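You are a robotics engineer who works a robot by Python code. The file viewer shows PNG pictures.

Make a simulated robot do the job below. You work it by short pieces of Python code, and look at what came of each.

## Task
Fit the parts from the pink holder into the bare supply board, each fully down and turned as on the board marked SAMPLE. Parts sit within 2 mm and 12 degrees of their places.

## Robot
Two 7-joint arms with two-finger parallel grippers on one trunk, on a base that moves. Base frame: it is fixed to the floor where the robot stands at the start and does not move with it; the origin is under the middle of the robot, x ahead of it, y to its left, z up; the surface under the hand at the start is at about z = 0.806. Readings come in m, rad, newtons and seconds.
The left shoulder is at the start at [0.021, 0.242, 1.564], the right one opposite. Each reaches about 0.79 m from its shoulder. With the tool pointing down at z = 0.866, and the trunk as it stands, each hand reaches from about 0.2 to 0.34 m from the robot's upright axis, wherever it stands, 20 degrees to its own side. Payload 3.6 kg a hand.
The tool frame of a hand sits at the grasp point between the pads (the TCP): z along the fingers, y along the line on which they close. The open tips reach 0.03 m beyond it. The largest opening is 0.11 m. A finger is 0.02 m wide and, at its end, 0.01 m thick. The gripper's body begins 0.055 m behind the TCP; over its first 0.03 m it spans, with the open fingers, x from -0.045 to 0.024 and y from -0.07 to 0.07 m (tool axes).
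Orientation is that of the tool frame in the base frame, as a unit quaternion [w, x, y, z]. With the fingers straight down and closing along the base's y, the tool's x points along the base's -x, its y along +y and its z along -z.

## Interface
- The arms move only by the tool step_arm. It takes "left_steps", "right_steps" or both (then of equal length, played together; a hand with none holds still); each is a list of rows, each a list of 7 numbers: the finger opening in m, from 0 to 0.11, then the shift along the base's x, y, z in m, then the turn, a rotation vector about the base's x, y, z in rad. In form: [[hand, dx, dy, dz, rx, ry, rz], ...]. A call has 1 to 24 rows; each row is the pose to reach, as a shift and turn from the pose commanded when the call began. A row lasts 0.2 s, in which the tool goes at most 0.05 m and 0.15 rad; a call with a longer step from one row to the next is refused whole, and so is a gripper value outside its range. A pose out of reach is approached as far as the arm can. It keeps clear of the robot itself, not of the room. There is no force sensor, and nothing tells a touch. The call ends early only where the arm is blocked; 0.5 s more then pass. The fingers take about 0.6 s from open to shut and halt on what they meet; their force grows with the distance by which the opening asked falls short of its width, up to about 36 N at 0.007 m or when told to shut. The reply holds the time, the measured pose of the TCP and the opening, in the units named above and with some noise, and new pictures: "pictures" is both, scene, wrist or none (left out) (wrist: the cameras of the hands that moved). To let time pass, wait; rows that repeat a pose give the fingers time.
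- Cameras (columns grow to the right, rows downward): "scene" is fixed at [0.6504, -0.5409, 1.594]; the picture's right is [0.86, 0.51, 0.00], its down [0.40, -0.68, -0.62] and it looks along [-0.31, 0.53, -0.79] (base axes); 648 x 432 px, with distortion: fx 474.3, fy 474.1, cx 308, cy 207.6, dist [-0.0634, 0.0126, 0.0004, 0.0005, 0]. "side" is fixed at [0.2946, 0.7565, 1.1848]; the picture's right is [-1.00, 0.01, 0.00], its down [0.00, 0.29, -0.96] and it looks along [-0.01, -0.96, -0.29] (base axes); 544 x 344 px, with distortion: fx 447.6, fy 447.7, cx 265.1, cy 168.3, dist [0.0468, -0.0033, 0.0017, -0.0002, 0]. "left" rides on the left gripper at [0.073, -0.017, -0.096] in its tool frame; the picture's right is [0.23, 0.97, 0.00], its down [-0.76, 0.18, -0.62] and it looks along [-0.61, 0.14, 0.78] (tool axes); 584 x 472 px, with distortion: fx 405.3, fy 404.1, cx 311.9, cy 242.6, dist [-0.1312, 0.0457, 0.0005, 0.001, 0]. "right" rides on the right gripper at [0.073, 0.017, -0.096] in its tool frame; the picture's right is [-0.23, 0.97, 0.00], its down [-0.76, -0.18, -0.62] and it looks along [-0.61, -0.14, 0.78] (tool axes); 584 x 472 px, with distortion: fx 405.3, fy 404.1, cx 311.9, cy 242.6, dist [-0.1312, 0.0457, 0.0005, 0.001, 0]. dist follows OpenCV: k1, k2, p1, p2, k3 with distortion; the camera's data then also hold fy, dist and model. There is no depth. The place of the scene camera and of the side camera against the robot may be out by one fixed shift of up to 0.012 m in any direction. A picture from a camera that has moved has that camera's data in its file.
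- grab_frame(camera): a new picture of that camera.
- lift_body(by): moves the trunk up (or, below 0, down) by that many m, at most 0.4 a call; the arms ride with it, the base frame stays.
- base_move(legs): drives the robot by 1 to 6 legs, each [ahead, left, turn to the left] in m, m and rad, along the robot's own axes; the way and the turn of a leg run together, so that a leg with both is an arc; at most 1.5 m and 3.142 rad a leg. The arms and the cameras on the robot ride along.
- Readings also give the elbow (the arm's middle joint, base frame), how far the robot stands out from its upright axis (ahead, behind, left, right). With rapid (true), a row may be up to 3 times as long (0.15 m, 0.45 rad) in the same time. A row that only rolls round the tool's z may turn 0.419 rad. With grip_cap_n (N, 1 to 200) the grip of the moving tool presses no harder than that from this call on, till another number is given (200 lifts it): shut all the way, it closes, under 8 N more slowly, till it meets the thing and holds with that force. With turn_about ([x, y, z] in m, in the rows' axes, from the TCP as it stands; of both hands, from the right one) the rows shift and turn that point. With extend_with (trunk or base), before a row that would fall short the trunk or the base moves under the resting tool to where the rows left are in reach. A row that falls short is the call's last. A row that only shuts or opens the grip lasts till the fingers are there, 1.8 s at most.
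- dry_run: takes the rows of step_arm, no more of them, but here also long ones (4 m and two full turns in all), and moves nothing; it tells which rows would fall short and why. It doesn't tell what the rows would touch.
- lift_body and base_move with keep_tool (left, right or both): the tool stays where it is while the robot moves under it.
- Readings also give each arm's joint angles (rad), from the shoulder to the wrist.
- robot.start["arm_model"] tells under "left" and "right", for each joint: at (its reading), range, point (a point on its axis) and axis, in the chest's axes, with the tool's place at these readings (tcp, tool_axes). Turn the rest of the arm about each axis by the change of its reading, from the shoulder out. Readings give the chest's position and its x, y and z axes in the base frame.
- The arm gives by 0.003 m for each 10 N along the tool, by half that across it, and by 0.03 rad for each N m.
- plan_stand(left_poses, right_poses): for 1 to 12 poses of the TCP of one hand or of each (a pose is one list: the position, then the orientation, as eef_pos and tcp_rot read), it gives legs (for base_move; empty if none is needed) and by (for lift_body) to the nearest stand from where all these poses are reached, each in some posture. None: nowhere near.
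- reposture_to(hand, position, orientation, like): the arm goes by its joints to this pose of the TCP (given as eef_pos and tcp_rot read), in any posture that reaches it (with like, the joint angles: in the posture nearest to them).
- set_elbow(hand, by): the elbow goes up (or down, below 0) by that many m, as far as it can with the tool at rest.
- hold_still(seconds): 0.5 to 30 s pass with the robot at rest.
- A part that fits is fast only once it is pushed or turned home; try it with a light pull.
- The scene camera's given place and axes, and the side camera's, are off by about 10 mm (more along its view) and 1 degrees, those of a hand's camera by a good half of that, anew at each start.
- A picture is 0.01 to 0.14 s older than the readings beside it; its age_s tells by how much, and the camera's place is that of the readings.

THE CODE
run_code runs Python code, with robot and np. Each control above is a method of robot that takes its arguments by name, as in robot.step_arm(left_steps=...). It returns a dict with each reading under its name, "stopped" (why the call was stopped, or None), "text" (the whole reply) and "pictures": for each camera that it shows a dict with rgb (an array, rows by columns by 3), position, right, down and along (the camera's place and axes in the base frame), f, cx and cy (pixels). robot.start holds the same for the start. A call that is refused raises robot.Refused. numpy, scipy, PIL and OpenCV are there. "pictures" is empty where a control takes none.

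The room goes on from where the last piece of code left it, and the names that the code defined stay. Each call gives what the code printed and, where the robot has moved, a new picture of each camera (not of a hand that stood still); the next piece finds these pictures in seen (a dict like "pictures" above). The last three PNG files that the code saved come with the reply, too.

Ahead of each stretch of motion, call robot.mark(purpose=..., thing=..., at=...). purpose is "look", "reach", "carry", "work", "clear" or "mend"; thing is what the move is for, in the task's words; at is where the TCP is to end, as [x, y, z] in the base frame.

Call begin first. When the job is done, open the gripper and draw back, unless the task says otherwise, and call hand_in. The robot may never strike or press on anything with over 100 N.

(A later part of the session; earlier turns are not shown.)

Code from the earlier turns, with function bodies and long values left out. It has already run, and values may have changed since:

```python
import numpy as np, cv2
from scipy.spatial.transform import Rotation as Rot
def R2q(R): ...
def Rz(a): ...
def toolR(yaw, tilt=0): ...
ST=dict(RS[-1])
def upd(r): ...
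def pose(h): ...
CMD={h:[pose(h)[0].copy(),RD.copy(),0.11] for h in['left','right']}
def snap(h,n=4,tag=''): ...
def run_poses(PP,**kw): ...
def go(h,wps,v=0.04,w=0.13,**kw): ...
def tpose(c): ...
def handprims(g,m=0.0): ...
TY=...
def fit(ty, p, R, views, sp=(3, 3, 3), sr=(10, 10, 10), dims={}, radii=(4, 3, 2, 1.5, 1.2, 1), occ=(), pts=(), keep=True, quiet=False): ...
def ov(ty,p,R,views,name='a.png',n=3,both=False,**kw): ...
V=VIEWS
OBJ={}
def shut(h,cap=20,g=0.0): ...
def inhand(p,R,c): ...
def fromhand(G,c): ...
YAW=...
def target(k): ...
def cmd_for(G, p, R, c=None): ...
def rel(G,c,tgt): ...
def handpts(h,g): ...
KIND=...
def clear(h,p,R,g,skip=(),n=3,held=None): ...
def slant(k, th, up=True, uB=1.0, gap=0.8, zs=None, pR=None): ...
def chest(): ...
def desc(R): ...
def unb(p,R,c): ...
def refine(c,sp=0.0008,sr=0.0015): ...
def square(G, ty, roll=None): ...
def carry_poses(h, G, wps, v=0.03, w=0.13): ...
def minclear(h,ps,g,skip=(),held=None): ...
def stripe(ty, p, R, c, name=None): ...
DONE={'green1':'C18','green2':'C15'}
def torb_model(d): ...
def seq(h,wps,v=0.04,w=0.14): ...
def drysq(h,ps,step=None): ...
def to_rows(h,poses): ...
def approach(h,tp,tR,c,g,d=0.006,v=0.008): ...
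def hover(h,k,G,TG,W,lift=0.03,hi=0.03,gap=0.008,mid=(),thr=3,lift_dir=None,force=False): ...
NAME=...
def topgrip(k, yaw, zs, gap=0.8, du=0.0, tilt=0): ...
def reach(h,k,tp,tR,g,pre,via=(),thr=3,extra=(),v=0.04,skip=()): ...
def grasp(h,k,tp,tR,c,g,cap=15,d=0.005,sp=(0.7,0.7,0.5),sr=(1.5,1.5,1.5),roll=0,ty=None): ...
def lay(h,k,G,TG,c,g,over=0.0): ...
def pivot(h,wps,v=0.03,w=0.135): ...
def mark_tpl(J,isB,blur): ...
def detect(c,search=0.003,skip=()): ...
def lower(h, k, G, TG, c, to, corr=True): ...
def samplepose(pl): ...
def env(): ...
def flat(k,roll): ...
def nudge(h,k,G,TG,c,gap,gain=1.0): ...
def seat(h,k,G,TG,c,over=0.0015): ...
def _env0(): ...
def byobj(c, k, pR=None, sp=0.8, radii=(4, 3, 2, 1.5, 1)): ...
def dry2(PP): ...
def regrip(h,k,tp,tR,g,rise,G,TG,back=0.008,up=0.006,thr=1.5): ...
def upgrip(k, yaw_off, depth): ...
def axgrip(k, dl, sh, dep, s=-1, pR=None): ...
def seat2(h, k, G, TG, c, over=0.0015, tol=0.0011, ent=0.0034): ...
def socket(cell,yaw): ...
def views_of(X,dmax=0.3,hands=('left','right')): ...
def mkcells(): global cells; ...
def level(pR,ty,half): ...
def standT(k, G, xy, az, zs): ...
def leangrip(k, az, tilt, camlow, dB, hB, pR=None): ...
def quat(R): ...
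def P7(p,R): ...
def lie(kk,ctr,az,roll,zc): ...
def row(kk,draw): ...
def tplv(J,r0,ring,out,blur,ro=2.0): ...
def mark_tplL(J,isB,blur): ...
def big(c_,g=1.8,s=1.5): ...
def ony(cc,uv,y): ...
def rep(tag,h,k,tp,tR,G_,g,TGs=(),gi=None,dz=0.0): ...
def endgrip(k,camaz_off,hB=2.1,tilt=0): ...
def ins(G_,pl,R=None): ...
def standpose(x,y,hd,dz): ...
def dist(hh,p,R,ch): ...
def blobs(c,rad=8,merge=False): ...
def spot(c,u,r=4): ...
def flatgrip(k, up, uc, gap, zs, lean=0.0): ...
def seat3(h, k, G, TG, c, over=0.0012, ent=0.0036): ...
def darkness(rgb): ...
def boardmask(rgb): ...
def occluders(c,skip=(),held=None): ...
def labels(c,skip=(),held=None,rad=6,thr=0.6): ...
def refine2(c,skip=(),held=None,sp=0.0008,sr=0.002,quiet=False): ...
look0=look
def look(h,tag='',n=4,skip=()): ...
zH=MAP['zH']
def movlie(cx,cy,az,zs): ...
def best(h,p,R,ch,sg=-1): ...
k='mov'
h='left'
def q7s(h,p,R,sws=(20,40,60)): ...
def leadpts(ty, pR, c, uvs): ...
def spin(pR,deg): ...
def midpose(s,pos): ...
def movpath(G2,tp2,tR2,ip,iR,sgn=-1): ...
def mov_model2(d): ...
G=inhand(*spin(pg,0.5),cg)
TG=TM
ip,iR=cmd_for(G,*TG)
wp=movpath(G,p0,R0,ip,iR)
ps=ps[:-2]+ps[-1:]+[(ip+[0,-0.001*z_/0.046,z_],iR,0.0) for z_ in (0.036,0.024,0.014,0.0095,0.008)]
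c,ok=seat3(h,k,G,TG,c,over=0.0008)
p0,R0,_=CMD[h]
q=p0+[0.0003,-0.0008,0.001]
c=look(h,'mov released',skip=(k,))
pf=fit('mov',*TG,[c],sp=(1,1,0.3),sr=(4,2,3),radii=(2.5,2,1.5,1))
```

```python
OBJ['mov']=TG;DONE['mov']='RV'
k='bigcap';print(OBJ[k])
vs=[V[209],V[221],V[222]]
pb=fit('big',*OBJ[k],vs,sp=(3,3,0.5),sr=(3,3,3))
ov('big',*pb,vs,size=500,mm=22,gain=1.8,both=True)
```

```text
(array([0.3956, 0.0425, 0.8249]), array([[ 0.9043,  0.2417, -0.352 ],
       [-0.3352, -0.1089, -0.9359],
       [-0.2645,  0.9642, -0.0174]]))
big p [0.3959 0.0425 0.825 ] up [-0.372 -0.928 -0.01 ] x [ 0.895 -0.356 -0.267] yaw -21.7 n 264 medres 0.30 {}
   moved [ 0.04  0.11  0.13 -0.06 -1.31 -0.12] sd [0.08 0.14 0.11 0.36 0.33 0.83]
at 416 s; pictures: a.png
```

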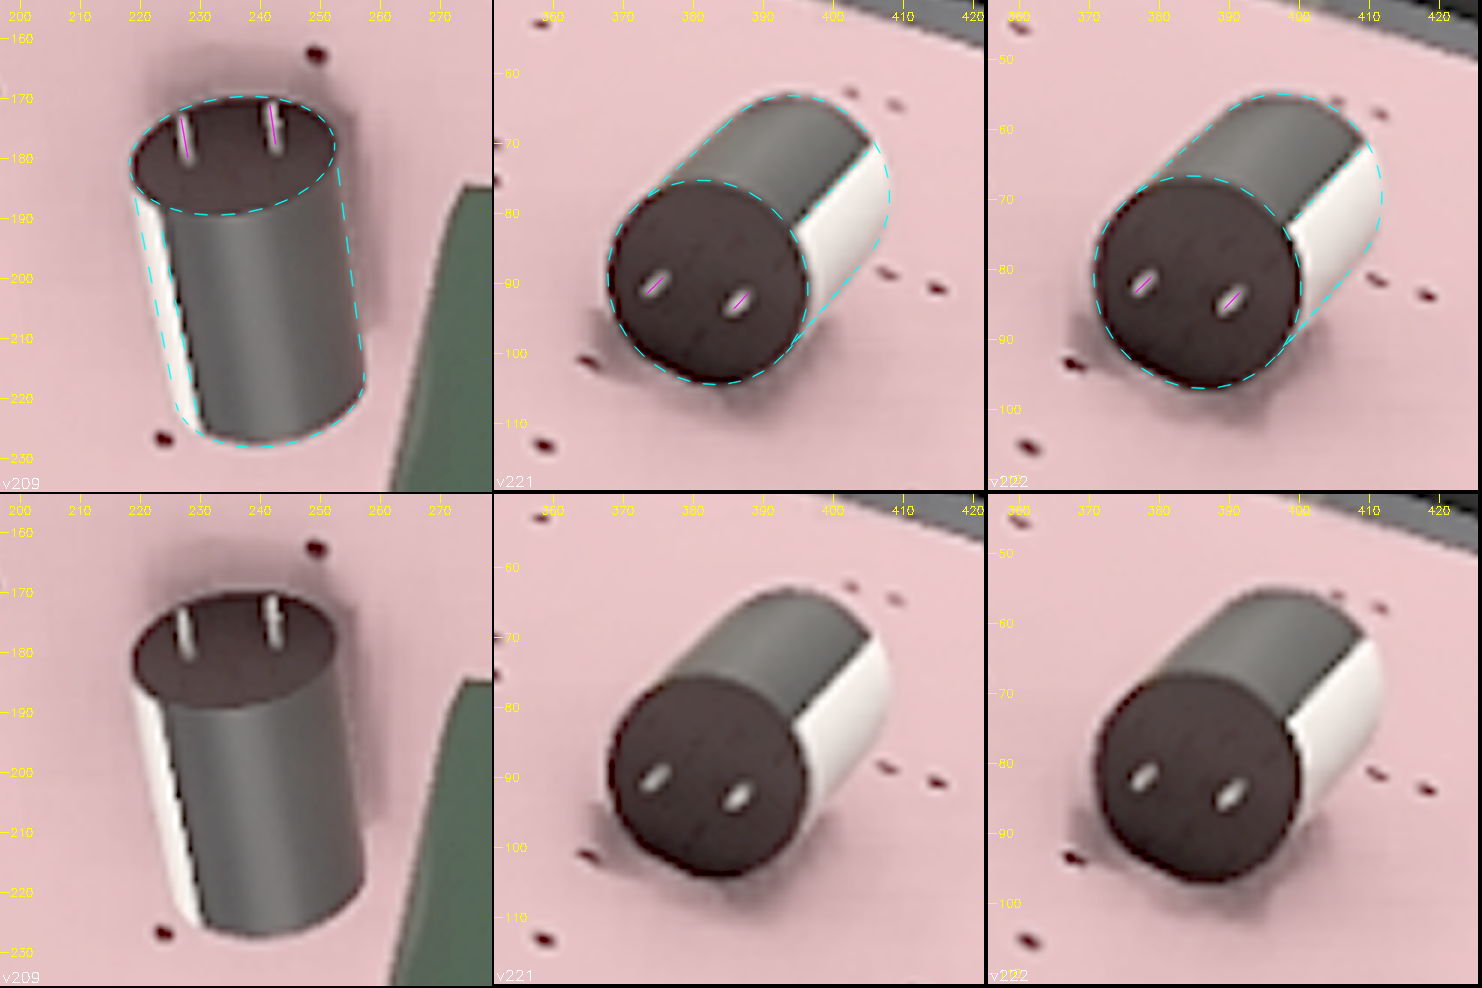

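```python
u=pb[1][:,2]*[1,1,0];u/=np.linalg.norm(u);Rb=Rot.align_vectors([u],[pb[1][:,2]])[0].as_matrix()@pb[1];OBJ[k]=(np.r_[pb[0][:2],zH+0.0088],Rb)
TG=target('C20');h='right'
print(ST['robot x, y, heading'],ST['stands out'])
for th,uB,gap in ((40,6,3),(50,6,3),(55,7,4),(60,8,4),(65,8,4),(70,8,5)):
    tp,tR,G_=slant(k,th,True,uB,gap,zH);ip,iR=cmd_for(G_,*TG)
    print(th,desc(tR),clear(h,tp,tR,0.028,(k,),2),'\n    ->',desc(iR),clear(h,ip,iR,0.0235,(k,),3))
    out=[]
    for d in (0.06,0.10,0.14):
        ch=chest();ch=(ch[0]-d*np.array([np.cos(-0.351),np.sin(-0.351),0]),ch[1]);out.append((d,best(h,tp,tR,ch),best(h,ip,iR,ch)))
    print('      ',out,'wrist',np.round(ip-0.19*iR[:,2],3))
    P=lambda p,R:[float(x) for x in np.r_[p,R2q(R)]]
    r_=robot.plan_stand(right_poses=[P(tp,tR),P(ip,iR),P(ip+[0,0,0.04],iR)]);print('      ',r_['text'][:200])
```

```text
[0.0907, -0.0626, -0.351] [0.392, 0.3, 0.304, 0.586]
40 lean az -112 tilt 40 cam az 68 [(3.0, 'f:holder'), (18.5, 'f:table')] 
    -> lean az -165 tilt 50 cam az -165 [(5.3, 'f:wconn2'), (6.0, 'f:board'), (10.4, 'f:green2')]
       [(0.06, (-20, 120, 0.36), (-40, 110, 0.32)), (0.1, (-10, 120, 0.31), (-30, 120, 0.39)), (0.14, (-10, 70, 0.24), (-30, 120, 0.48))] wrist [ 0.134 -0.267  0.969]
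       legs: [[-0.15, 0.075, 0.0]]
by: 0.0
50 lean az -112 tilt 50 cam az 68 [(3.0, 'f:holder'), (18.5, 'f:table')] 
    -> lean az -165 tilt 40 cam az -165 [(5.2, 'f:wconn2'), (6.0, 'f:board'), (10.3, 'f:green2')]
       [(0.06, (-20, 120, 0.43), (-30, 120, 0.28)), (0.1, (-20, 120, 0.36), (-30, 120, 0.36)), (0.14, (-10, 120, 0.37), (-30, 120, 0.45))] wrist [ 0.159 -0.26   0.995]
       legs: [[-0.15, 0.15, 0.0]]
by: 0.0
55 lean az -112 tilt 55 cam az 68 [(4.0, 'f:holder'), (19.5, 'f:table')] 
    -> lean az -165 tilt 35 cam az -165 [(5.0, 'f:wconn2'), (7.0, 'f:board'), (10.5, 'f:green2')]
       [(0.06, (-20, 120, 0.5), (-30, 120, 0.27)), (0.1, (-20, 120, 0.45), (-30, 120, 0.35)), (0.14, (-10, 120, 0.49), (-30, 120, 0.45))] wrist [ 0.172 -0.257  1.007]
       legs: [[-0.15, 0.15, 0.0]]
by: 0.0
60 lean az -112 tilt 60 cam az 68 [(4.0, 'f:holder'), (16.2, 'b:holder')] 
    -> lean az -165 tilt 30 cam az -165 [(5.0, 'f:wconn2'), (8.0, 'f:board'), (10.5, 'f:green2')]
       [(0.06, (-20, 120, 0.52), (-30, 120, 0.27)), (0.1, (-20, 120, 0.52), (-30, 120, 0.36)), (0.14, (-20, 120, 0.51), (-30, 120, 0.47))] wrist [ 0.187 -0.252  1.017]
       legs: [[-0.15, 0.075, 0.0]]
by: -0.1
65 lean az -112 tilt 65 cam az 68 [(4.0, 'f:holder'), (8.2, 'b:holder')] 
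    -> lean az -165 tilt 25 cam az -165 [(5.0, 'f:wconn2'), (8.0, 'f:board'), (10.5, 'f:green2')]
       [(0.06, (-30, 120, 0.59), (-30, 120, 0.29)), (0.1, (-20, 120, 0.56), (-30, 120, 0.38)), (0.14, (-20, 120, 0.51), (-20, 120, 0.5))] wrist [ 0.203 -0.248  1.025]
       legs: [[-0.15, 0.075, 0.0]]
by: -0.1
70 lean az -112 tilt 70 cam az 68 [(1.2, 'b:holder'), (5.0, 'f:holder')] 
    -> lean az -165 tilt 20 cam az -165 [(5.0, 'f:wconn2'), (8.0, 'f:board'), (10.8, 'f:green2')]
       [(0.06, (-30, 120, 0.6), (-30, 120, 0.31)), (0.1, (-20, 120, 0.56), (-30, 120, 0.41)), (0.14, (-20, 120, 0.5), (-20, 120, 0.53))] wrist [ 0.219 -0.244  1.032]
       legs: [[-0.15, 0.075, 0.0]]
by: -0.1
at 416 s; pictures: scene, side
```

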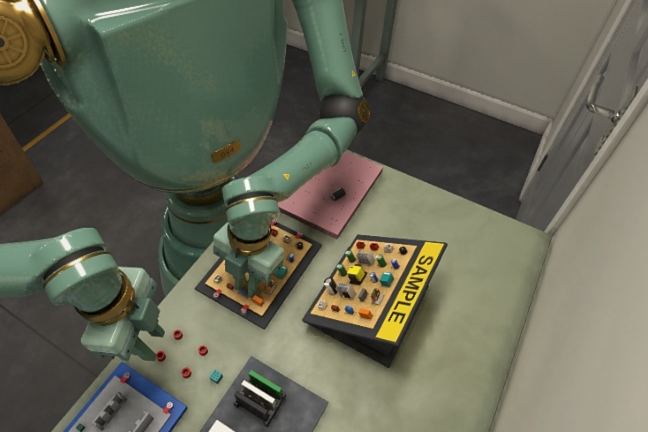

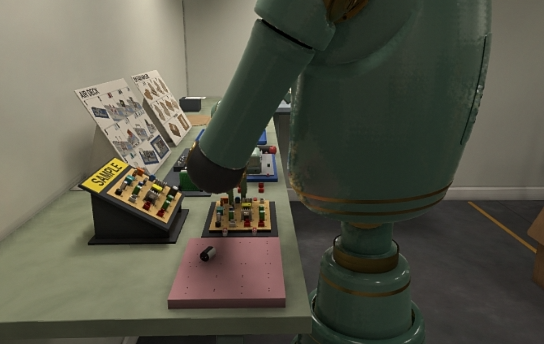

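```python
p0,R0,g0=CMD['left'];Rp=toolR(np.radians(-100),np.radians(5)) if False else R0
park=np.array([0.45,0.12,0.97])
ps=[(p0+[0.0002,-0.0008,z_],R0,0.0178) for z_ in (0.008,0.022,0.042)]
sv=CMD['left'];CMD['left']=list(ps[-1]);ps+=seq('left',[(p0+[0.01,0.03,0.075],R0,0.02),(park,Rp,0.03)],0.045);CMD['left']=sv
print(len(ps),minclear('left',ps,None))
if drysq('left',ps):
    robot.mark(purpose='clear',thing=NAME['mov'],at=[float(x) for x in park]);run_poses({'left':ps});cL=look('left','parked')
    tp,tR,G_=slant(k,58,True,8,4,zH);ip,iR=cmd_for(G_,*TG)
    drysq('right',[(tp,tR,0.028)]);drysq('right',[(ip,iR,0.028)])
```

```text
14 [(2.4, 'f:mov', '1/14'), (2.4, 'f:orange', '1/14'), (6.2, 'f:hs1', '1/14'), (6.5, 'f:brown', '1/14')]
dry: every row is in reach
left t 419.7 pos [0.4518 0.1208 0.9695] err mm [ 1.8  0.8 -0.5] rot err deg [-0.29 -0.06 -0.07] grip 0.0308 q [0.052, 1.304, -0.333, 2.456, 1.696, -1.667, 0.204] chest [0.1207, -0.0709, 1.2678]
v228 left 33 marks med 0.09 dp [-0.81 -0.58  0.5 ] sd [0.15 0.13 0.19] true-cmd [ 0.99  0.22 -0.  ] [-0.28  0.   -0.08]
dry: every row is in reach
dry: every row is in reach
at 420 s; pictures: scene, left, side
```

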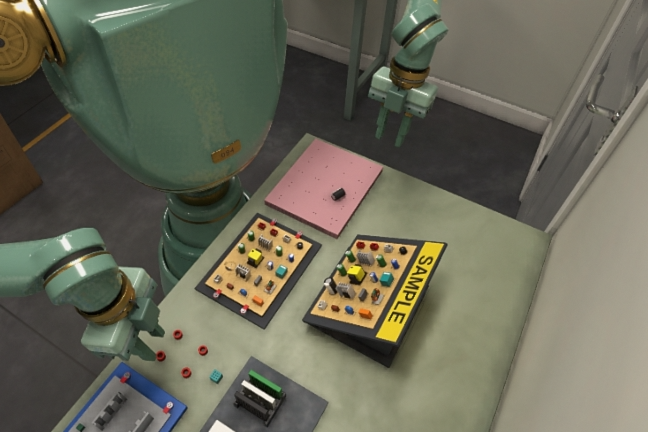

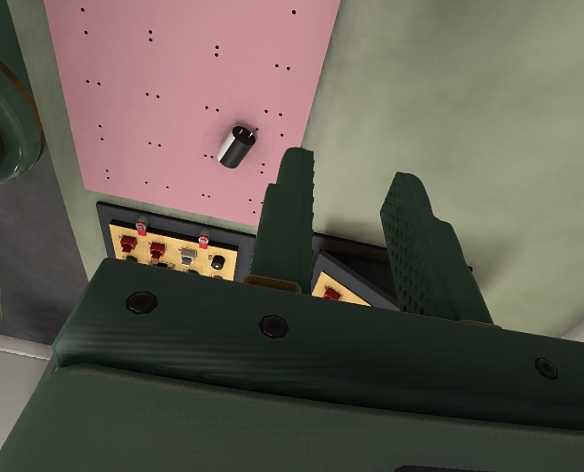

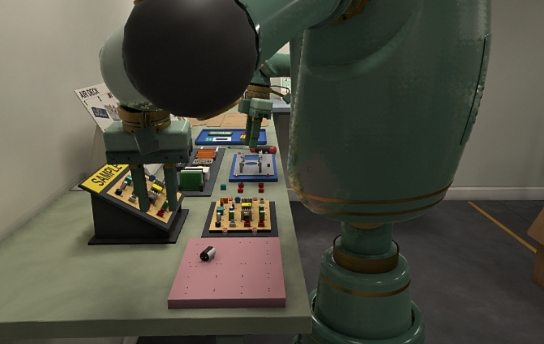

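```python
h='right';p_,R_=pose(h);print(np.round(p_-CMD[h][0],4),ST['right_joint angles'])
def bigpath(G_,tp,tR,ip,iR,xs=(0.40,0.385,0.34),hi=0.045):
    P1=ip+iR@G_[0];out=[(tp+[0,0,0.02],tR,None)]
    # lean and roll are blended apart, so that the wrist stays off the chest
    def leanR(az,t):
        l=np.array([np.cos(np.radians(az)),np.sin(np.radians(az)),0]);return Rot.from_rotvec(np.cross([0,0,1.],l)*np.radians(t)).as_matrix()
    def split(R):
        z=R[:,2];az=np.degrees(np.arctan2(-z[1],-z[0]));t=np.degrees(np.arccos(-z[2]));R0=leanR(az,t).T@R;return az,t,np.degrees(np.arctan2(R0[1,0],R0[0,0]))
    a0,t0,r0=split(tR);a1,t1,r1=split(iR);r1=r0+(r1-r0)%360;a1=a0+((a1-a0+180)%360-180);Rv=np.diag([1,-1,-1.])
    for s,sa,st_,pos in ((0.2,0.0,0.5,(xs[0],-0.03,0.87)),(0.55,0.15,0.95,(xs[1],-0.14,0.875)),(0.85,0.6,1,(xs[2],-0.215,0.872))):
        R=leanR(a0+(a1-a0)*sa,t0+(t1-t0)*st_)@Rz(np.radians(r0+(r1-r0)*s))@Rv;out.append((np.array(pos)-R@G_[0],R,None))
    return out+[(ip+[0,0,hi],iR,None)]
for th in (52,58,62):
    tp,tR,G_=slant(k,th,True,8,4,zH);ip,iR=cmd_for(G_,*TG);pre=tp-0.012*tR[:,2]+[0,0,0.016]
    Rm=Rot.from_rotvec(Rot.from_matrix(tR@CMD[h][1].T).as_rotvec()*0.6).as_matrix()@CMD[h][1]
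    via=[(np.array([0.385,-0.18,0.94]),Rm,0.028),(pre+[0,-0.02,0.03],tR,0.028)]
    ps=seq(h,via+[(pre,tR,0.028),(tp,tR,0.028)]);print(th,len(ps),minclear(h,ps,None));drysq(h,ps)
    wp=bigpath(G_,tp,tR,ip,iR);sv=CMD[h];CMD[h]=[tp,tR,0.0];more=carry_poses(h,G_,wp+[(ip,iR,None)]);CMD[h]=sv
    print(len(more),minclear(h,more,0.017,held=(k,G_)));drysq(h,ps+more);print([desc(w_[1]) for w_ in wp]);print([q7s(h,w_[0],w_[1],(30,60)) for w_ in wp])
```

```text
[0.0001 0.     0.    ] [0.408, 1.089, -0.667, 2.269, 1.559, -1.778, 0.737]
52 21 [(4.0, 'f:holder', '21/21'), (5.3, 'f:bigcap', '21/21'), (19.5, 'f:table', '21/21'), (28.8, 'b:holder', '21/21')]
dry: every row is in reach
26 [(0.0, 'part:board', '26/26'), (8.0, 'f:board', '26/26'), (8.4, 'f:wconn2', '26/26'), (8.6, 'part:carrier', '26/26')]
dry: every row is in reach
['lean az -112 tilt 52 cam az 68', 'lean az -112 tilt 45 cam az 102', 'lean az -120 tilt 39 cam az 141', 'lean az -143 tilt 38 cam az 170', 'lean az -165 tilt 38 cam az -165']
[[(60, -2.79, 0.21)], [(30, 2.66, 0.34), (60, 2.95, 0.05)], [(30, 1.82, 0.36), (60, 2.06, 0.36)], [(30, 1.0, 0.11), (60, 1.43, 0.11)], [(30, 0.98, 0.02), (60, 1.55, 0.02)]]
58 21 [(4.0, 'f:holder', '21/21'), (5.3, 'f:bigcap', '21/21'), (19.4, 'b:holder', '21/21'), (19.5, 'f:table', '21/21')]
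dry: every row is in reach
25 [(0.0, 'part:board', '25/25'), (8.0, 'f:board', '25/25'), (8.3, 'f:wconn2', '25/25'), (8.6, 'part:carrier', '25/25')]
dry: every row is in reach
['lean az -112 tilt 58 cam az 68', 'lean az -112 tilt 45 cam az 102', 'lean az -120 tilt 33 cam az 140', 'lean az -143 tilt 32 cam az 172', 'lean az -165 tilt 32 cam az -165']
[[(30, 2.88, 0.12), (60, -2.86, 0.14)], [(30, 2.67, 0.33), (60, 2.96, 0.04)], [(30, 1.96, 0.36), (60, 2.18, 0.36)], [(30, 1.16, 0.11), (60, 1.54, 0.11)], [(30, 1.03, 0.02), (60, 1.56, 0.02)]]
62 21 [(4.0, 'f:holder', '21/21'), (5.3, 'f:bigcap', '21/21'), (13.0, 'b:holder', '21/21'), (18.4, 'b:clamps', '21/21')]
dry: every row is in reach
26 [(0.0, 'part:board', '26/26'), (8.0, 'f:board', '26/26'), (8.2, 'f:wconn2', '26/26'), (8.6, 'part:carrier', '26/26')]
dry: every row is in reach
['lean az -112 tilt 62 cam az 68', 'lean az -112 tilt 45 cam az 102', 'lean az -120 tilt 30 cam az 140', 'lean az -143 tilt 28 cam az 173', 'lean az -165 tilt 28 cam az -165']
[[(30, 2.75, 0.25), (60, -2.91, 0.1)], [(30, 2.67, 0.33), (60, 2.97, 0.04)], [(30, 2.05, 0.37), (60, 2.26, 0.37)], [(30, 1.27, 0.12), (60, 1.61, 0.12)], [(30, 1.08, 0.02), (60, 1.58, 0.02)]]
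at 420 s; pictures: scene, side
```

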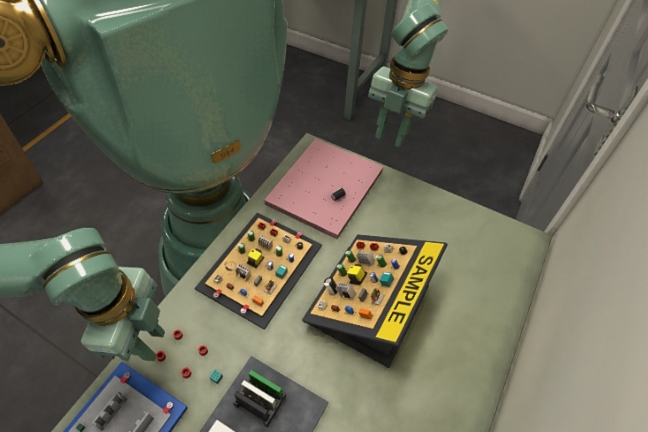

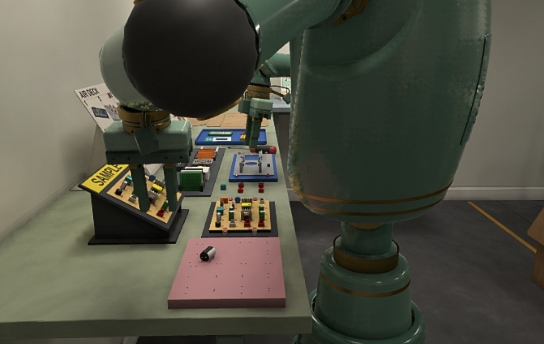

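```python
th=60
tp,tR,G_=slant(k,th,True,8,4,zH);ip,iR=cmd_for(G_,*TG);pre=tp-0.012*tR[:,2]+[0,0,0.016]
wp=bigpath(G_,tp,tR,ip,iR,hi=0.036);sv=CMD[h];CMD[h]=[tp,tR,0.0];more=carry_poses(h,G_,wp+[(ip,iR,None)]);CMD[h]=sv
cp,cR=chest()
for p,R,g in more[::2]:
    B=handpts(h,0.017)[1]@R.T+p;Q=(B-cp)@cR
    # rough chest: an ellipse 0.15 deep and 0.2 wide, from 0.34 m under the shoulders
    m=Q[:,2]>-0.35;e_=(np.hypot(Q[m,0]/0.15,Q[m,1]/0.2)-1)*0.17
    print(np.round(p,3),desc(R),'gap %.3f'%e_.min(),np.round(Q[m][e_.argmin()],2),clear(h,p,R,0.017,(),1,held=(k,G_)))
```

```text
[0.381 0.006 0.864] lean az -112 tilt 60 cam az 68 gap 0.037 [ 0.18  0.07 -0.35] [(20.1, 'part:holder')]
[ 0.386 -0.028  0.881] lean az -111 tilt 53 cam az 89 gap 0.046 [ 0.19  0.05 -0.3 ] [(32.7, 'part:holder')]
[ 0.389 -0.061  0.899] lean az -112 tilt 45 cam az 102 gap 0.055 [ 0.2   0.02 -0.29] [(45.6, 'part:holder')]
[ 0.386 -0.09   0.903] lean az -112 tilt 41 cam az 115 gap 0.067 [ 0.21 -0.01 -0.29] [(48.2, 'part:holder')]
[ 0.383 -0.119  0.906] lean az -114 tilt 37 cam az 125 gap 0.069 [ 0.21  0.04 -0.22] [(45.5, 'part:buzz')]
[ 0.379 -0.147  0.91 ] lean az -117 tilt 33 cam az 135 gap 0.055 [ 0.2   0.01 -0.23] [(42.3, 'part:blue1')]
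[ 0.368 -0.173  0.912] lean az -123 tilt 30 cam az 145 gap 0.039 [ 0.18 -0.03 -0.24] [(37.4, 'part:green1')]
[ 0.352 -0.195  0.912] lean az -131 tilt 29 cam az 155 gap 0.027 [ 0.17 -0.06 -0.26] [(39.6, 'part:blue2')]
[ 0.334 -0.217  0.911] lean az -140 tilt 29 cam az 166 gap 0.017 [ 0.15 -0.08 -0.26] [(43.5, 'part:bridge')]
[ 0.314 -0.228  0.905] lean az -149 tilt 29 cam az 178 gap 0.008 [ 0.13 -0.11 -0.29] [(26.7, 'part:hs1')]
[ 0.29  -0.227  0.894] lean az -159 tilt 29 cam az -171 gap -0.008 [ 0.1  -0.13 -0.17] [(17.3, 'part:hs1')]
[ 0.278 -0.227  0.871] lean az -165 tilt 30 cam az -165 gap -0.023 [ 0.09 -0.13 -0.2 ] [(12.5, 'part:hs1')]
[ 0.278 -0.227  0.853] lean az -165 tilt 30 cam az -165 gap -0.022 [ 0.09 -0.13 -0.22] [(0.0, 'part:board')]
at 420 s; pictures: none, as the robot has not moved
```

```python
r_=robot.plan_stand(right_poses=[P(tp,tR),P(ip,iR),P(ip+[0,0,0.036],iR)]);print(r_['text'])
ps=seq(h,via+[(pre,tR,0.028),(tp,tR,0.028)])
base=[ps[i] for i in (5,10,15,len(ps)-1)]+more[1::2]+[more[-1]]
for d in ([-0.5,0.86,0],[-1,0,0],[0,0,1]):
    rows=base+[(ip+np.array(d)*s,iR,0.0) for s in (0.01,0.02,0.03,0.04,0.06)]
    print(d,len(base),robot.dry_run(right_steps=to_rows(h,rows))['text'])
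```

```text
legs: [[-0.075, 0.0, 0.0]]
by: 0.0
[-0.5, 0.86, 0] 17 right hand would fall short: row 15, 18, 19, 20, 21, 22 (row 15: the arm would meet the robot's body; short by 0.011 m and 0.087 rad; the last pose is in reach with the trunk moved by 0.1 m; with extend_with the robot looks for a place from which the rows are in reach)
[-1, 0, 0] 17 right hand would fall short: row 15, 20, 21, 22 (row 15: the arm would meet the robot's body; short by 0.011 m and 0.087 rad; the last pose is in reach with the trunk moved by 0.05 m; with extend_with the robot looks for a place from which the rows are in reach)
[0, 0, 1] 17 right hand would fall short: row 15, 21, 22 (row 15: the arm would meet the robot's body; short by 0.011 m and 0.087 rad; the last pose is in reach with the trunk moved by 0.05 m; with extend_with the robot looks for a place from which the rows are in reach)
at 420 s; pictures: scene, side
```

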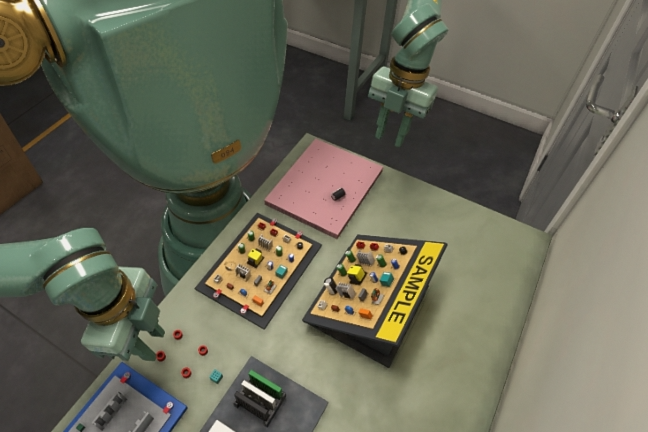

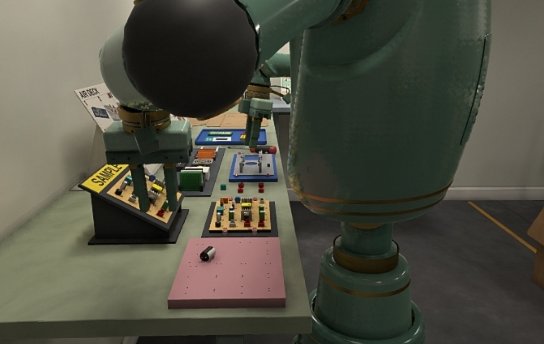

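```python
dv=-0.085*np.array([np.cos(-0.351),np.sin(-0.351),0])
robot.mark(purpose='reach',thing=NAME[k]+': room for the wrist before the chest',at=[float(x) for x in CMD['right'][0]+dv])
r=upd(robot.base_move(legs=[[-0.085,0,0]]));print(r['stopped'],ST['robot x, y, heading'],ST['chest position'])
for hh in ('left','right'):
    p_,R_=pose(hh);CMD[hh]=[p_,R_,CMD[hh][2]];print(hh,np.round(p_,4))
cL=snap('left',4,'after base');detect(cL,search=.005);refine(cL)
tp,tR,G_=slant(k,th,True,8,4,zH);ip,iR=cmd_for(G_,*TG);pre=tp-0.012*tR[:,2]+[0,0,0.016]
Rm=Rot.from_rotvec(Rot.from_matrix(tR@CMD[h][1].T).as_rotvec()*0.65).as_matrix()@CMD[h][1]
via=[(np.array([0.35,-0.16,0.935]),Rm,0.028),(pre+[-0.005,-0.02,0.022],tR,0.028)]
ps=seq(h,via+[(pre,tR,0.028),(tp,tR,0.028)]);print(len(ps),minclear(h,ps,None));print([clear(h,p,R,g,(),1)[0][0] for p,R,g in ps])
wp=bigpath(G_,tp,tR,ip,iR,xs=(0.385,0.35,0.315),hi=0.04);sv=CMD[h];CMD[h]=[tp,tR,0.0];more=carry_poses(h,G_,wp+[(ip,iR,None)]);CMD[h]=sv
print(minclear(h,more[:-3],0.017,held=(k,G_)));drysq(h,ps+more);print(q7s(h,tp,tR,(10,20,30,40,60)),[q7s(h,w_[0],w_[1],(30,60)) for w_ in wp])
```

```text
None [0.011, -0.0272, -0.345] [0.0383, -0.0406, 1.2668]
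left [0.3683 0.1497 0.969 ]
right [ 0.2383 -0.4065  0.9408]
v229 left 34 marks med 0.08 dp [0.36 0.1  0.42] sd [0.16 0.11 0.15] true-cmd [0.36 0.1  0.42] [ 0.04 -0.03 -0.01]
21 [(4.0, 'f:holder', '21/21'), (5.3, 'f:bigcap', '21/21'), (16.2, 'b:holder', '21/21'), (19.5, 'f:table', '21/21')]
[91.7, 93.9, 91.3, 92.6, 90.4, 83.5, 81.9, 84.9, 84.4, 84.3, 84.5, 85.0, 79.5, 74.2, 68.6, 62.2, 57.1, 52.5, 48.0, 13.7, 4.0]
[(20.1, 'part:holder', '1/22'), (20.4, 'part:hs1', '22/22'), (24.0, 'f:holder', '1/22'), (31.1, 'part:trafo', '22/22')]
dry: every row is in reach
[(10, 2.35, 0.34), (20, 2.4, 0.42), (30, 2.45, 0.48), (40, 2.51, 0.5), (60, 2.62, 0.38)] [[(30, 2.55, 0.45), (60, 2.75, 0.25)], [(30, 2.5, 0.5), (60, 2.67, 0.33)], [(30, 1.89, 0.51), (60, 2.04, 0.51)], [(30, 1.11, 0.27), (60, 1.38, 0.27)], [(30, 0.83, 0.21), (60, 1.24, 0.21)]]
at 421 s; pictures: scene, right, left, side
```

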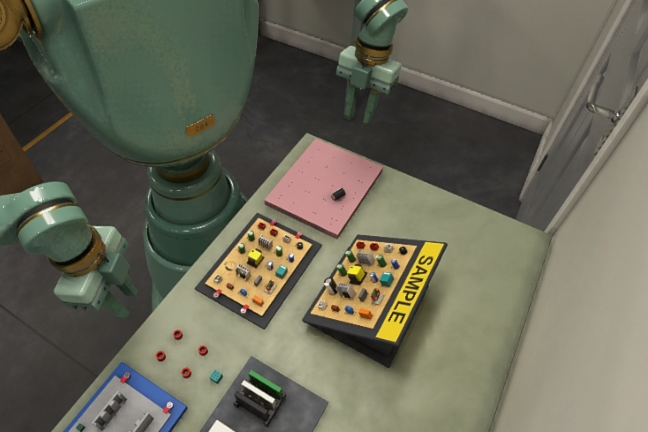

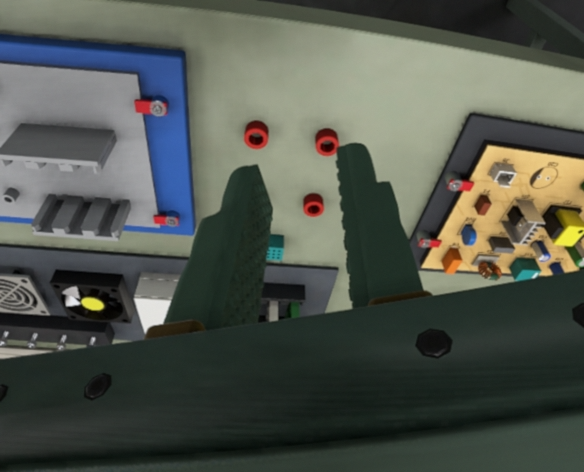

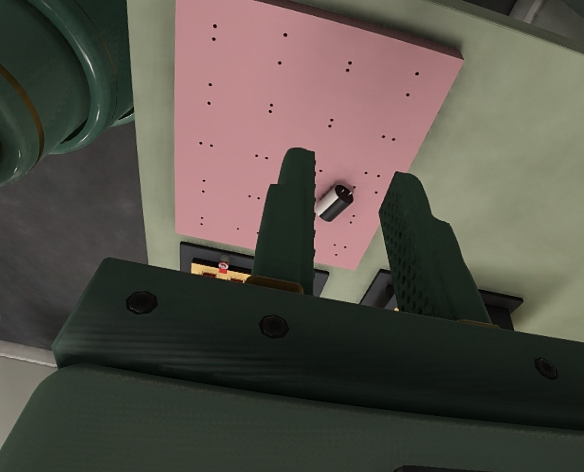

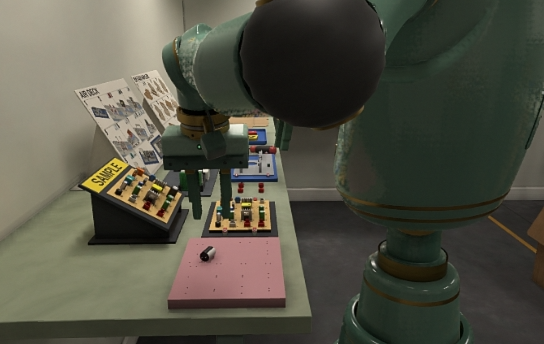

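```python
c=reach(h,k,tp,tR,0.028,pre,via=via,thr=5)
if c is not None:
    pf=fit('big',*OBJ[k],[c,V[209],V[221]],sp=(1,1,0.3),sr=(0.5,2,2));ov('big',*pf,[c],size=600,mm=22,gain=1.6,both=True);stripe('big',*pf,c)
```

```text
20 lean az -112 tilt 60 cam az 68 [(13.7, 'f:bigcap', '19/19'), (26.0, 'f:holder', '19/19'), (36.9, 'b:clamps', '19/19'), (38.3, 'b:holder', '19/19')]
dry: every row is in reach
right t 425.6 pos [ 0.3766 -0.0026  0.8642] err mm [-0.9  0.7 -1.5] rot err deg [ 0.34  0.23 -0.01] grip 0.0274 q [0.309, 0.037, -0.867, 1.531, 1.25, -1.026, 2.484] chest [0.0402, -0.0412, 1.2685]
v230 right 24 marks med 0.08 dp [ 1.13 -0.84  0.66] sd [0.07 0.06 0.12] true-cmd [ 0.22 -0.15 -0.81] [ 0.34  0.25 -0.04]
   labels 0 true-cmd [ 0.22 -0.14 -0.83]
big p [0.3959 0.0423 0.8248] up [-0.382 -0.924 -0.008] x [ 0.887 -0.365 -0.284] yaw -22.4 n 290 medres 0.23 {}
   moved [-0.15 -0.13 -0.09  0.59 -0.48 -1.03] sd [0.05 0.06 0.08 0.32 0.29 0.82]
stripe off by 6.0, width 92
at 426 s; pictures: scene, right, side, a.png
```

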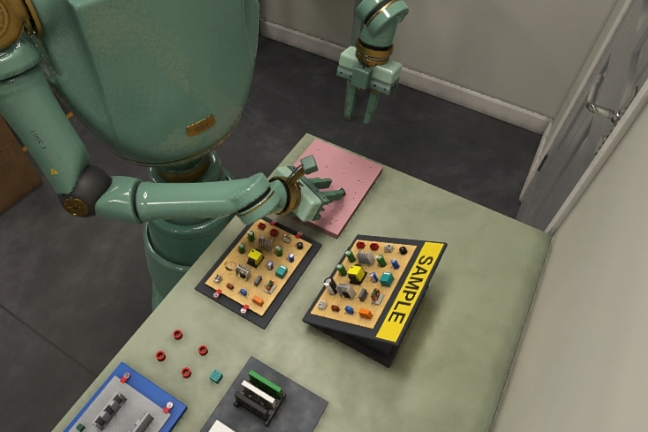

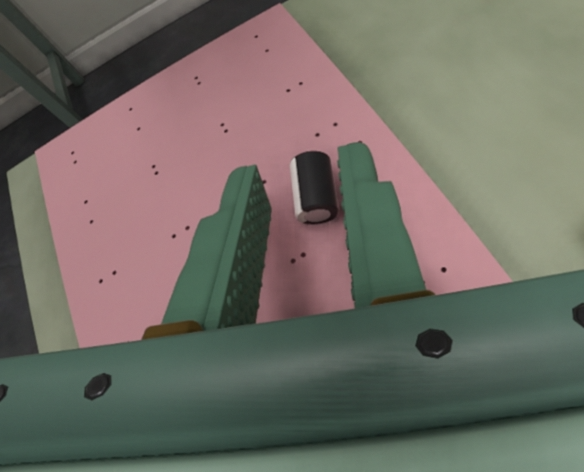

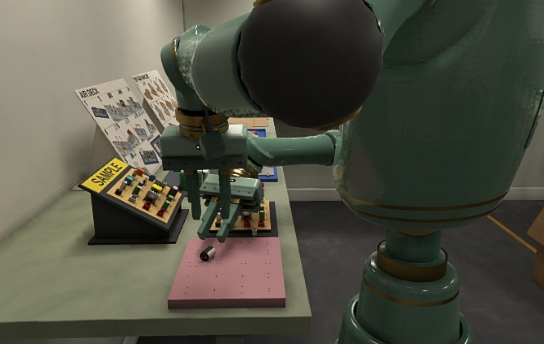

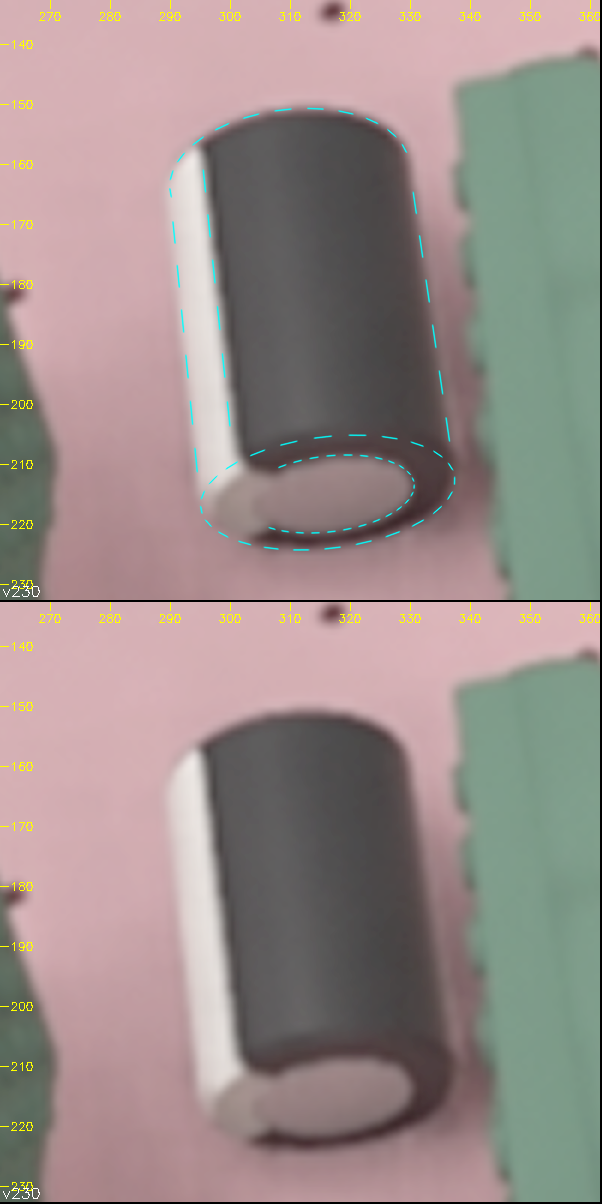

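```python
u=pf[1][:,2]*[1,1,0];u/=np.linalg.norm(u);Rb=Rot.align_vectors([u],[pf[1][:,2]])[0].as_matrix()@pf[1];OBJ[k]=(np.r_[pf[0][:2],zH+0.0088],Rb)
tp,tR,G_=slant(k,60,True,6.5,3,zH);rep('big',h,k,tp,tR,G_,0.028,[TG],0.0235)
robot.mark(purpose='reach',thing=NAME[k],at=[float(x) for x in tp])
a_,b_=unb(tp,tR,c);go(h,[(a_-0.004*tR[:,2]+[0,0,0.004],b_,0.028),(a_,b_,0.028)],v=0.012);shut(h,15);cg=look(h,k+' grip')
G0=inhand(*OBJ[k],cg);print('G0',np.round(G0[0]*1e3,2),'tool off',np.round((tpose(cg)[0]-tp)*1e3,2));G0=square(G0,'big')
pg=fit('big',*fromhand(G0,cg),[cg],sp=(0.7,0.7,0.2),sr=(0.7,0.7,5),radii=(3,2,1.5,1));print(np.round(inhand(*pg,cg)[0]*1e3,2))
ov('big',*pg,[cg],size=600,mm=22,both=True,gain=1.6)
```

```text
big lean az -112 tilt 60 cam az 68 [(3.0, 'f:holder'), (15.2, 'b:holder')]
        -> lean az -163 tilt 30 cam az -163 [(4.9, 'f:wconn2'), (6.5, 'f:board'), (10.3, 'f:green2')]
right t 426.7 pos [0.3816 0.0067 0.8432] err mm [ 0.3 -1.2 -0.3] rot err deg [0.15 0.2  0.09] grip 0.0274 q [0.305, -0.005, -0.873, 1.426, 1.234, -0.962, 2.396] chest [0.0403, -0.0412, 1.2685]
right t 427.6 pos [0.3829 0.0076 0.843 ] err mm [ 1.6 -0.3 -0.5] rot err deg [ 0.12  0.18 -0.04] grip 0.0167 q [0.309, -0.007, -0.873, 1.424, 1.234, -0.963, 2.398] chest [0.0403, -0.0412, 1.2685]
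v231 right 26 marks med 0.08 dp [-0.23 -0.58 -0.18] sd [0.05 0.05 0.09] true-cmd [ 1.34 -0.84 -0.68] [0.1  0.23 0.05]
G0 [ 3.41 -1.28 41.63] tool off [ 1.13 -0.69  0.14]
big p [0.397  0.0425 0.8251] up [-0.382 -0.924 -0.016] x [ 0.894 -0.365 -0.262] yaw -22.2 n 73 medres 0.25 {}
   moved [-0.08  0.61  0.08  0.92  0.2   1.34] sd [0.14 0.14 0.19 0.49 0.48 1.65]
[ 3.93 -0.3  41.94]
at 428 s; pictures: scene, right, side, a.png
```

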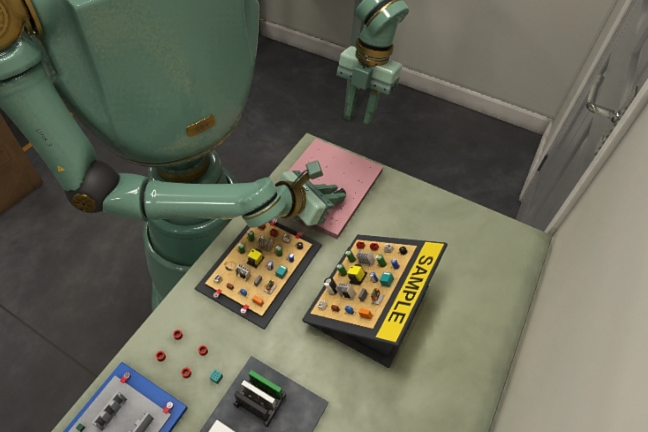

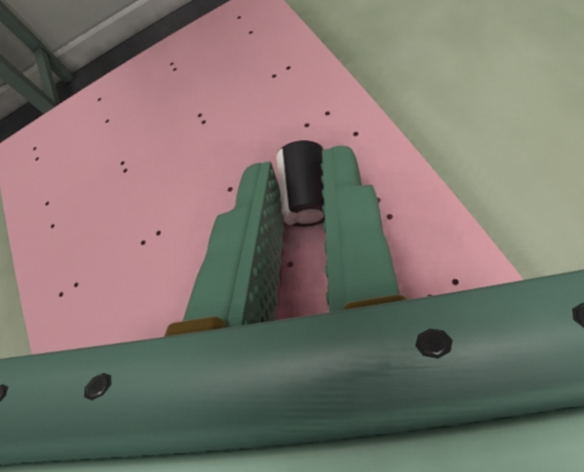

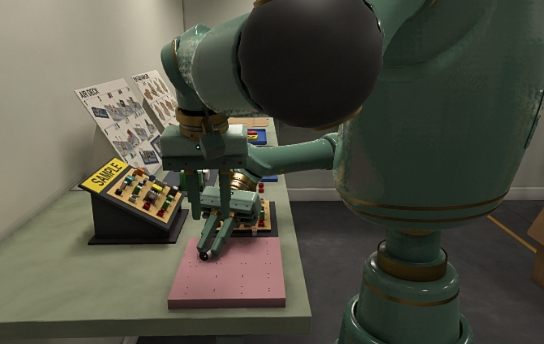

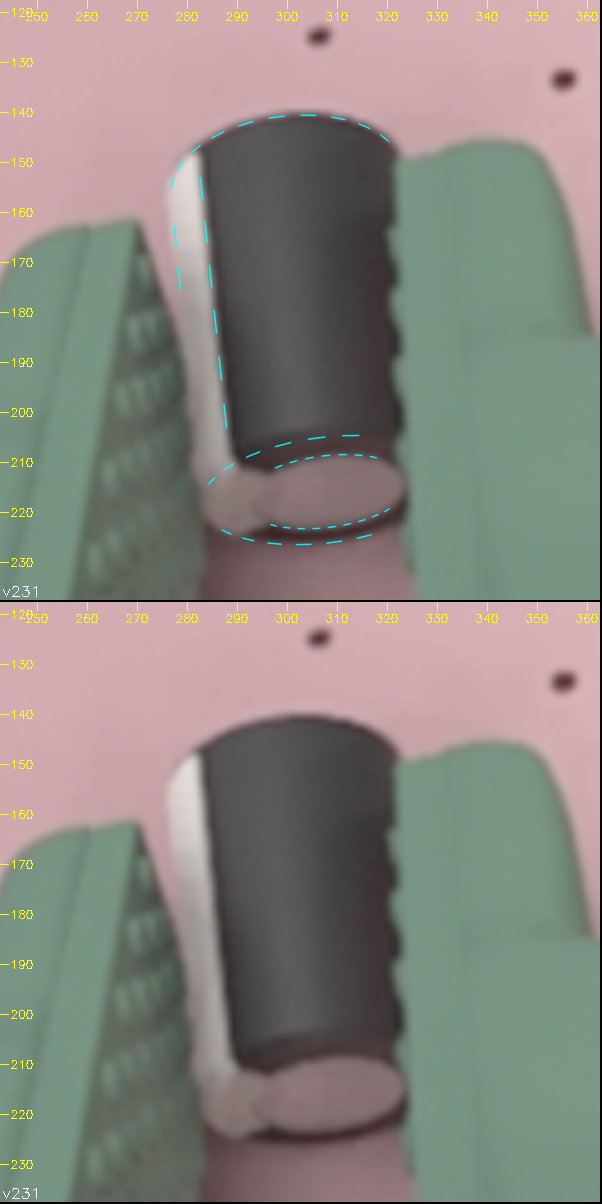

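```python
cL=look0('left','big held',8)
u=pg[1][:,2]*[1,1,0];u/=np.linalg.norm(u);Rb=Rot.align_vectors([u],[pg[1][:,2]])[0].as_matrix()@pg[1]
pg2=fit('big',np.r_[pg[0][:2],zH+0.0088],Rb,[cg,cL],sp=(0.7,0.7,0.15),sr=(0.3,0.3,3),radii=(2,1.5,1),occ=[(handprims(0.0167,0.5),)+tpose(cg)]);print(np.round(inhand(*pg2,cg)[0]*1e3,2))
ov('big',*pg2,[cg,cL],size=600,mm=20,both=True,gain=1.6)
```

```text
v232 left 30 marks med 0.08 dp [-0.84  0.25  0.56] sd [0.17 0.13 0.16] true-cmd [ 1.46 -0.25  0.16] [ 0.1 -0.  -0. ]
big p [0.397  0.0423 0.8251] up [-0.382 -0.924 -0.004] x [ 0.893 -0.368 -0.26 ] yaw -22.4 n 143 medres 0.43 {}
   moved [ 0.02 -0.11  0.21  0.22  0.07  0.11] sd [0.11 0.1  0.12 0.28 0.27 1.37]
[ 3.85 -0.24 41.87]
at 428 s; pictures: a.png
```

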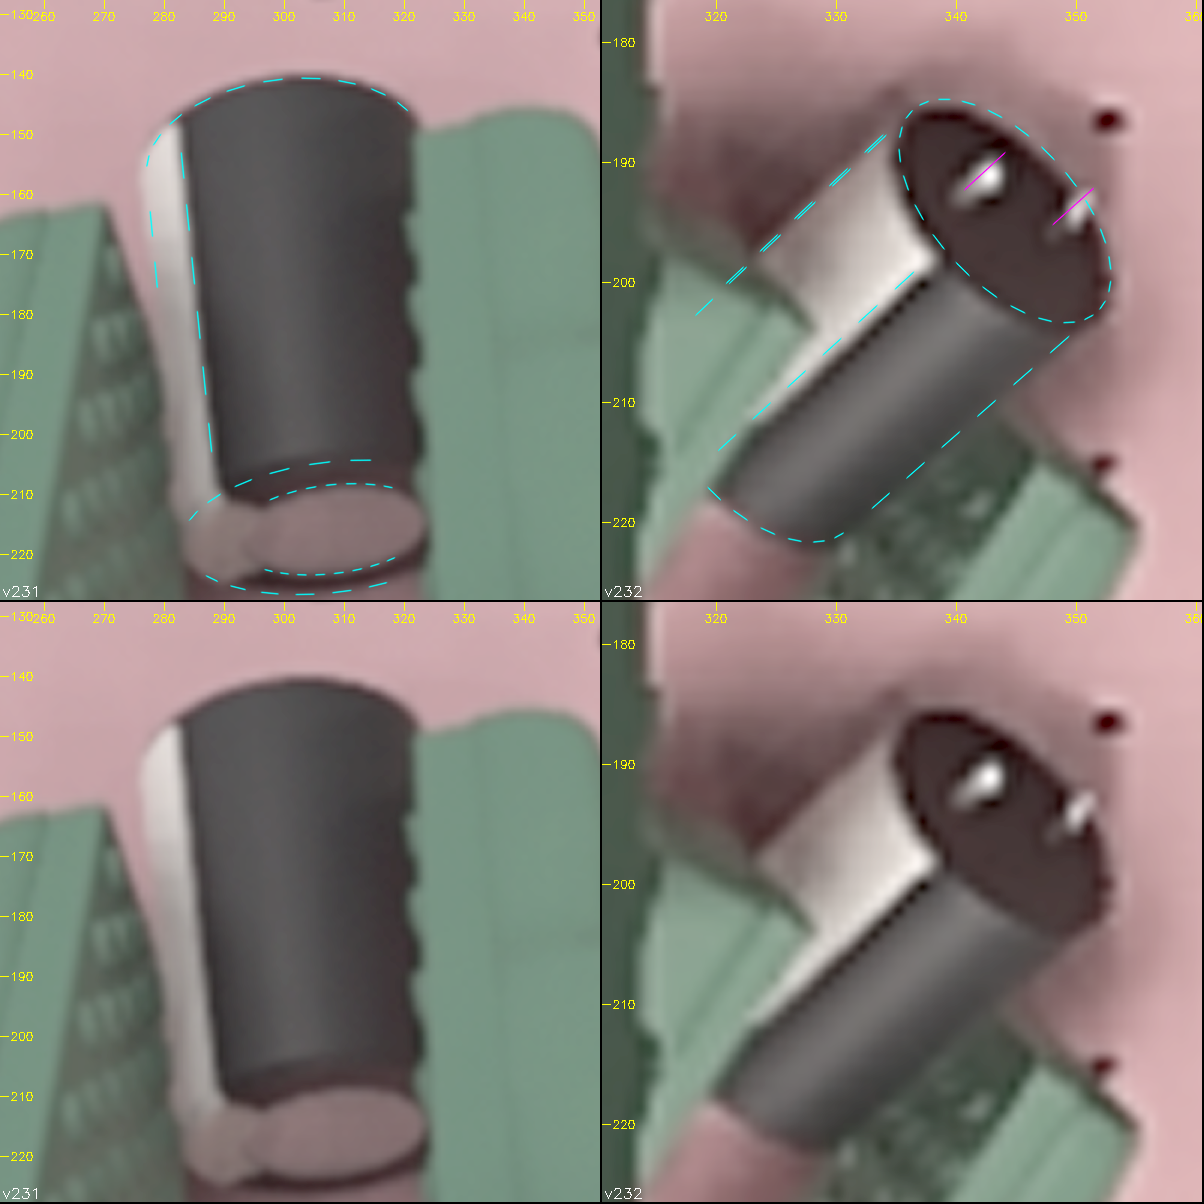

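```python
pts=leadpts('big',pg2,cL,[((339.8,192.8),0),((343.0,190.8),4.0),((347.6,195.8),0),((350.7,193.2),4.0)])
pg3=fit('big',*pg2,[cg,cL],sp=(0.7,0.7,0.7),sr=(1.5,1.0,3),radii=(2,1.5,1.2,1),pts=pts,dims={'H':0.5,'D':0.3},keep=False,occ=[(handprims(0.0167,0.5),)+tpose(cg)]);print(np.round(inhand(*pg3,cg)[0]*1e3,2),(pg3[0][2]-zH)*1e3)
ov('big',*pg3,[cg,cL],size=600,mm=20,gain=1.6)
```

```text
big p [0.3969 0.0422 0.8258] up [-0.378 -0.925 -0.03 ] x [ 0.894 -0.357 -0.272] yaw -21.8 n 148 medres 0.18 {'H': 25.86, 'D': 17.58}
   moved [-0.05 -0.16  0.44  1.35  0.6  -0.73] sd [0.11 0.13 0.17 0.53 0.48 1.26 0.16 0.19]
[ 4.43 -0.27 41.34] 9.830778384145367
at 428 s; pictures: a.png
```

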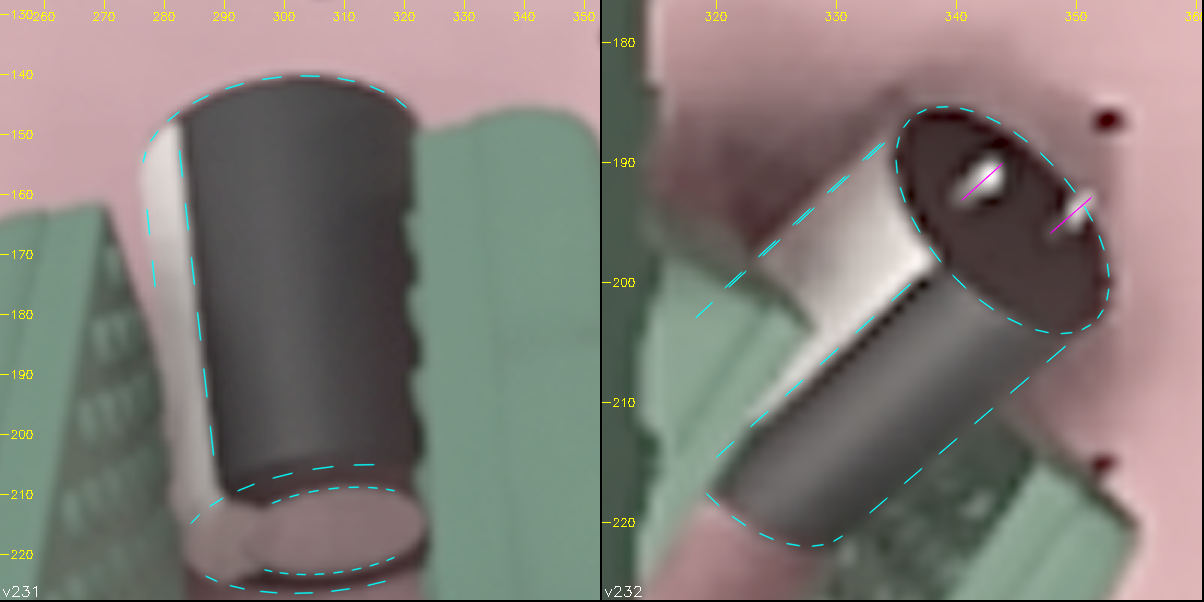

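```python
Rb=Rot.from_rotvec(Rot.from_matrix(pg3[1]@pg2[1].T).as_rotvec()*0.8).as_matrix()@pg2[1];G=inhand(0.8*pg3[0]+0.2*pg2[0],Rb,cg);print(np.round(G[0]*1e3,2))
ip,iR=cmd_for(G,*TG);p0,R0,_=CMD[h]
wp=bigpath(G,p0,R0,ip,iR,xs=(0.385,0.345,0.305),hi=0.04);wp[-1]=(ip+[-0.003,0,0.04],iR,None)
ps=carry_poses(h,G,wp,v=0.035,w=0.14);ps=ps[:-2]+ps[-1:]+[(ip+[-0.003*(z_-0.008)/0.032,0,z_],iR,0.0) for z_ in (0.028,0.016,0.010,0.008)]
mc=minclear(h,ps,0.017,held=(k,G));print(len(ps),desc(iR),mc);print([clear(h,p,R,0.017,(),1,held=(k,G))[0][0] for p,R,g in ps])
if drysq(h,ps+[(ip,iR,0)]) and mc[0][0]>5:
    HELD=(k,G);robot.mark(purpose='carry',thing=NAME[k],at=[float(x) for x in ip]);run_poses({h:ps})
    c=look(h,k+' hover',skip=(k,));e=rel(G,c,TG);sc=snap('scene',8,'big hover');sd=snap('side',8,'big hover')
    ov('big',*fromhand(G,c),[c,sc,sd],size=600,mm=26,gain=1.5)
```

```text
[ 4.31 -0.27 41.44]
26 lean az -164 tilt 32 cam az -164 [(8.0, 'part:board', '26/26'), (10.5, 'f:wconn2', '26/26'), (11.4, 'f:hs1', '26/26'), (12.5, 'part:hs1', '26/26')]
[21.0, 27.6, 33.5, 39.5, 45.5, 46.4, 47.7, 43.5, 40.2, 39.1, 38.0, 31.3, 30.9, 33.8, 33.0, 33.1, 32.8, 32.4, 29.3, 26.4, 23.9, 22.4, 15.0, 13.3, 10.0, 8.0]
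dry: every row is in reach
right t 433.6 pos [ 0.2803 -0.2259  0.8602] err mm [1.1 0.9 1. ] rot err deg [ 0.28  0.14 -0.33] grip 0.0167 q [0.473, 0.717, -1.269, 2.21, 0.607, -1.415, 1.178] chest [0.0403, -0.0413, 1.2683]
v233 right 2 marks med 0.09 dp [ 0.17  0.43 -0.61] sd [0.36 0.09 0.29] true-cmd [1.31 1.33 0.39] [ 0.2   0.2  -0.29]
v233 right 2 marks med 0.09 dp [ 0.17  0.43 -0.61] sd [0.36 0.09 0.29] true-cmd [1.31 1.33 0.39] [ 0.2   0.2  -0.29]
   labels 9 true-cmd [1.46 1.34 0.29]
  part-target mm [1.37 1.4  8.26] deg [ 0.2  0.2 -0.3]
at 434 s; pictures: scene, right, side, a.png
```

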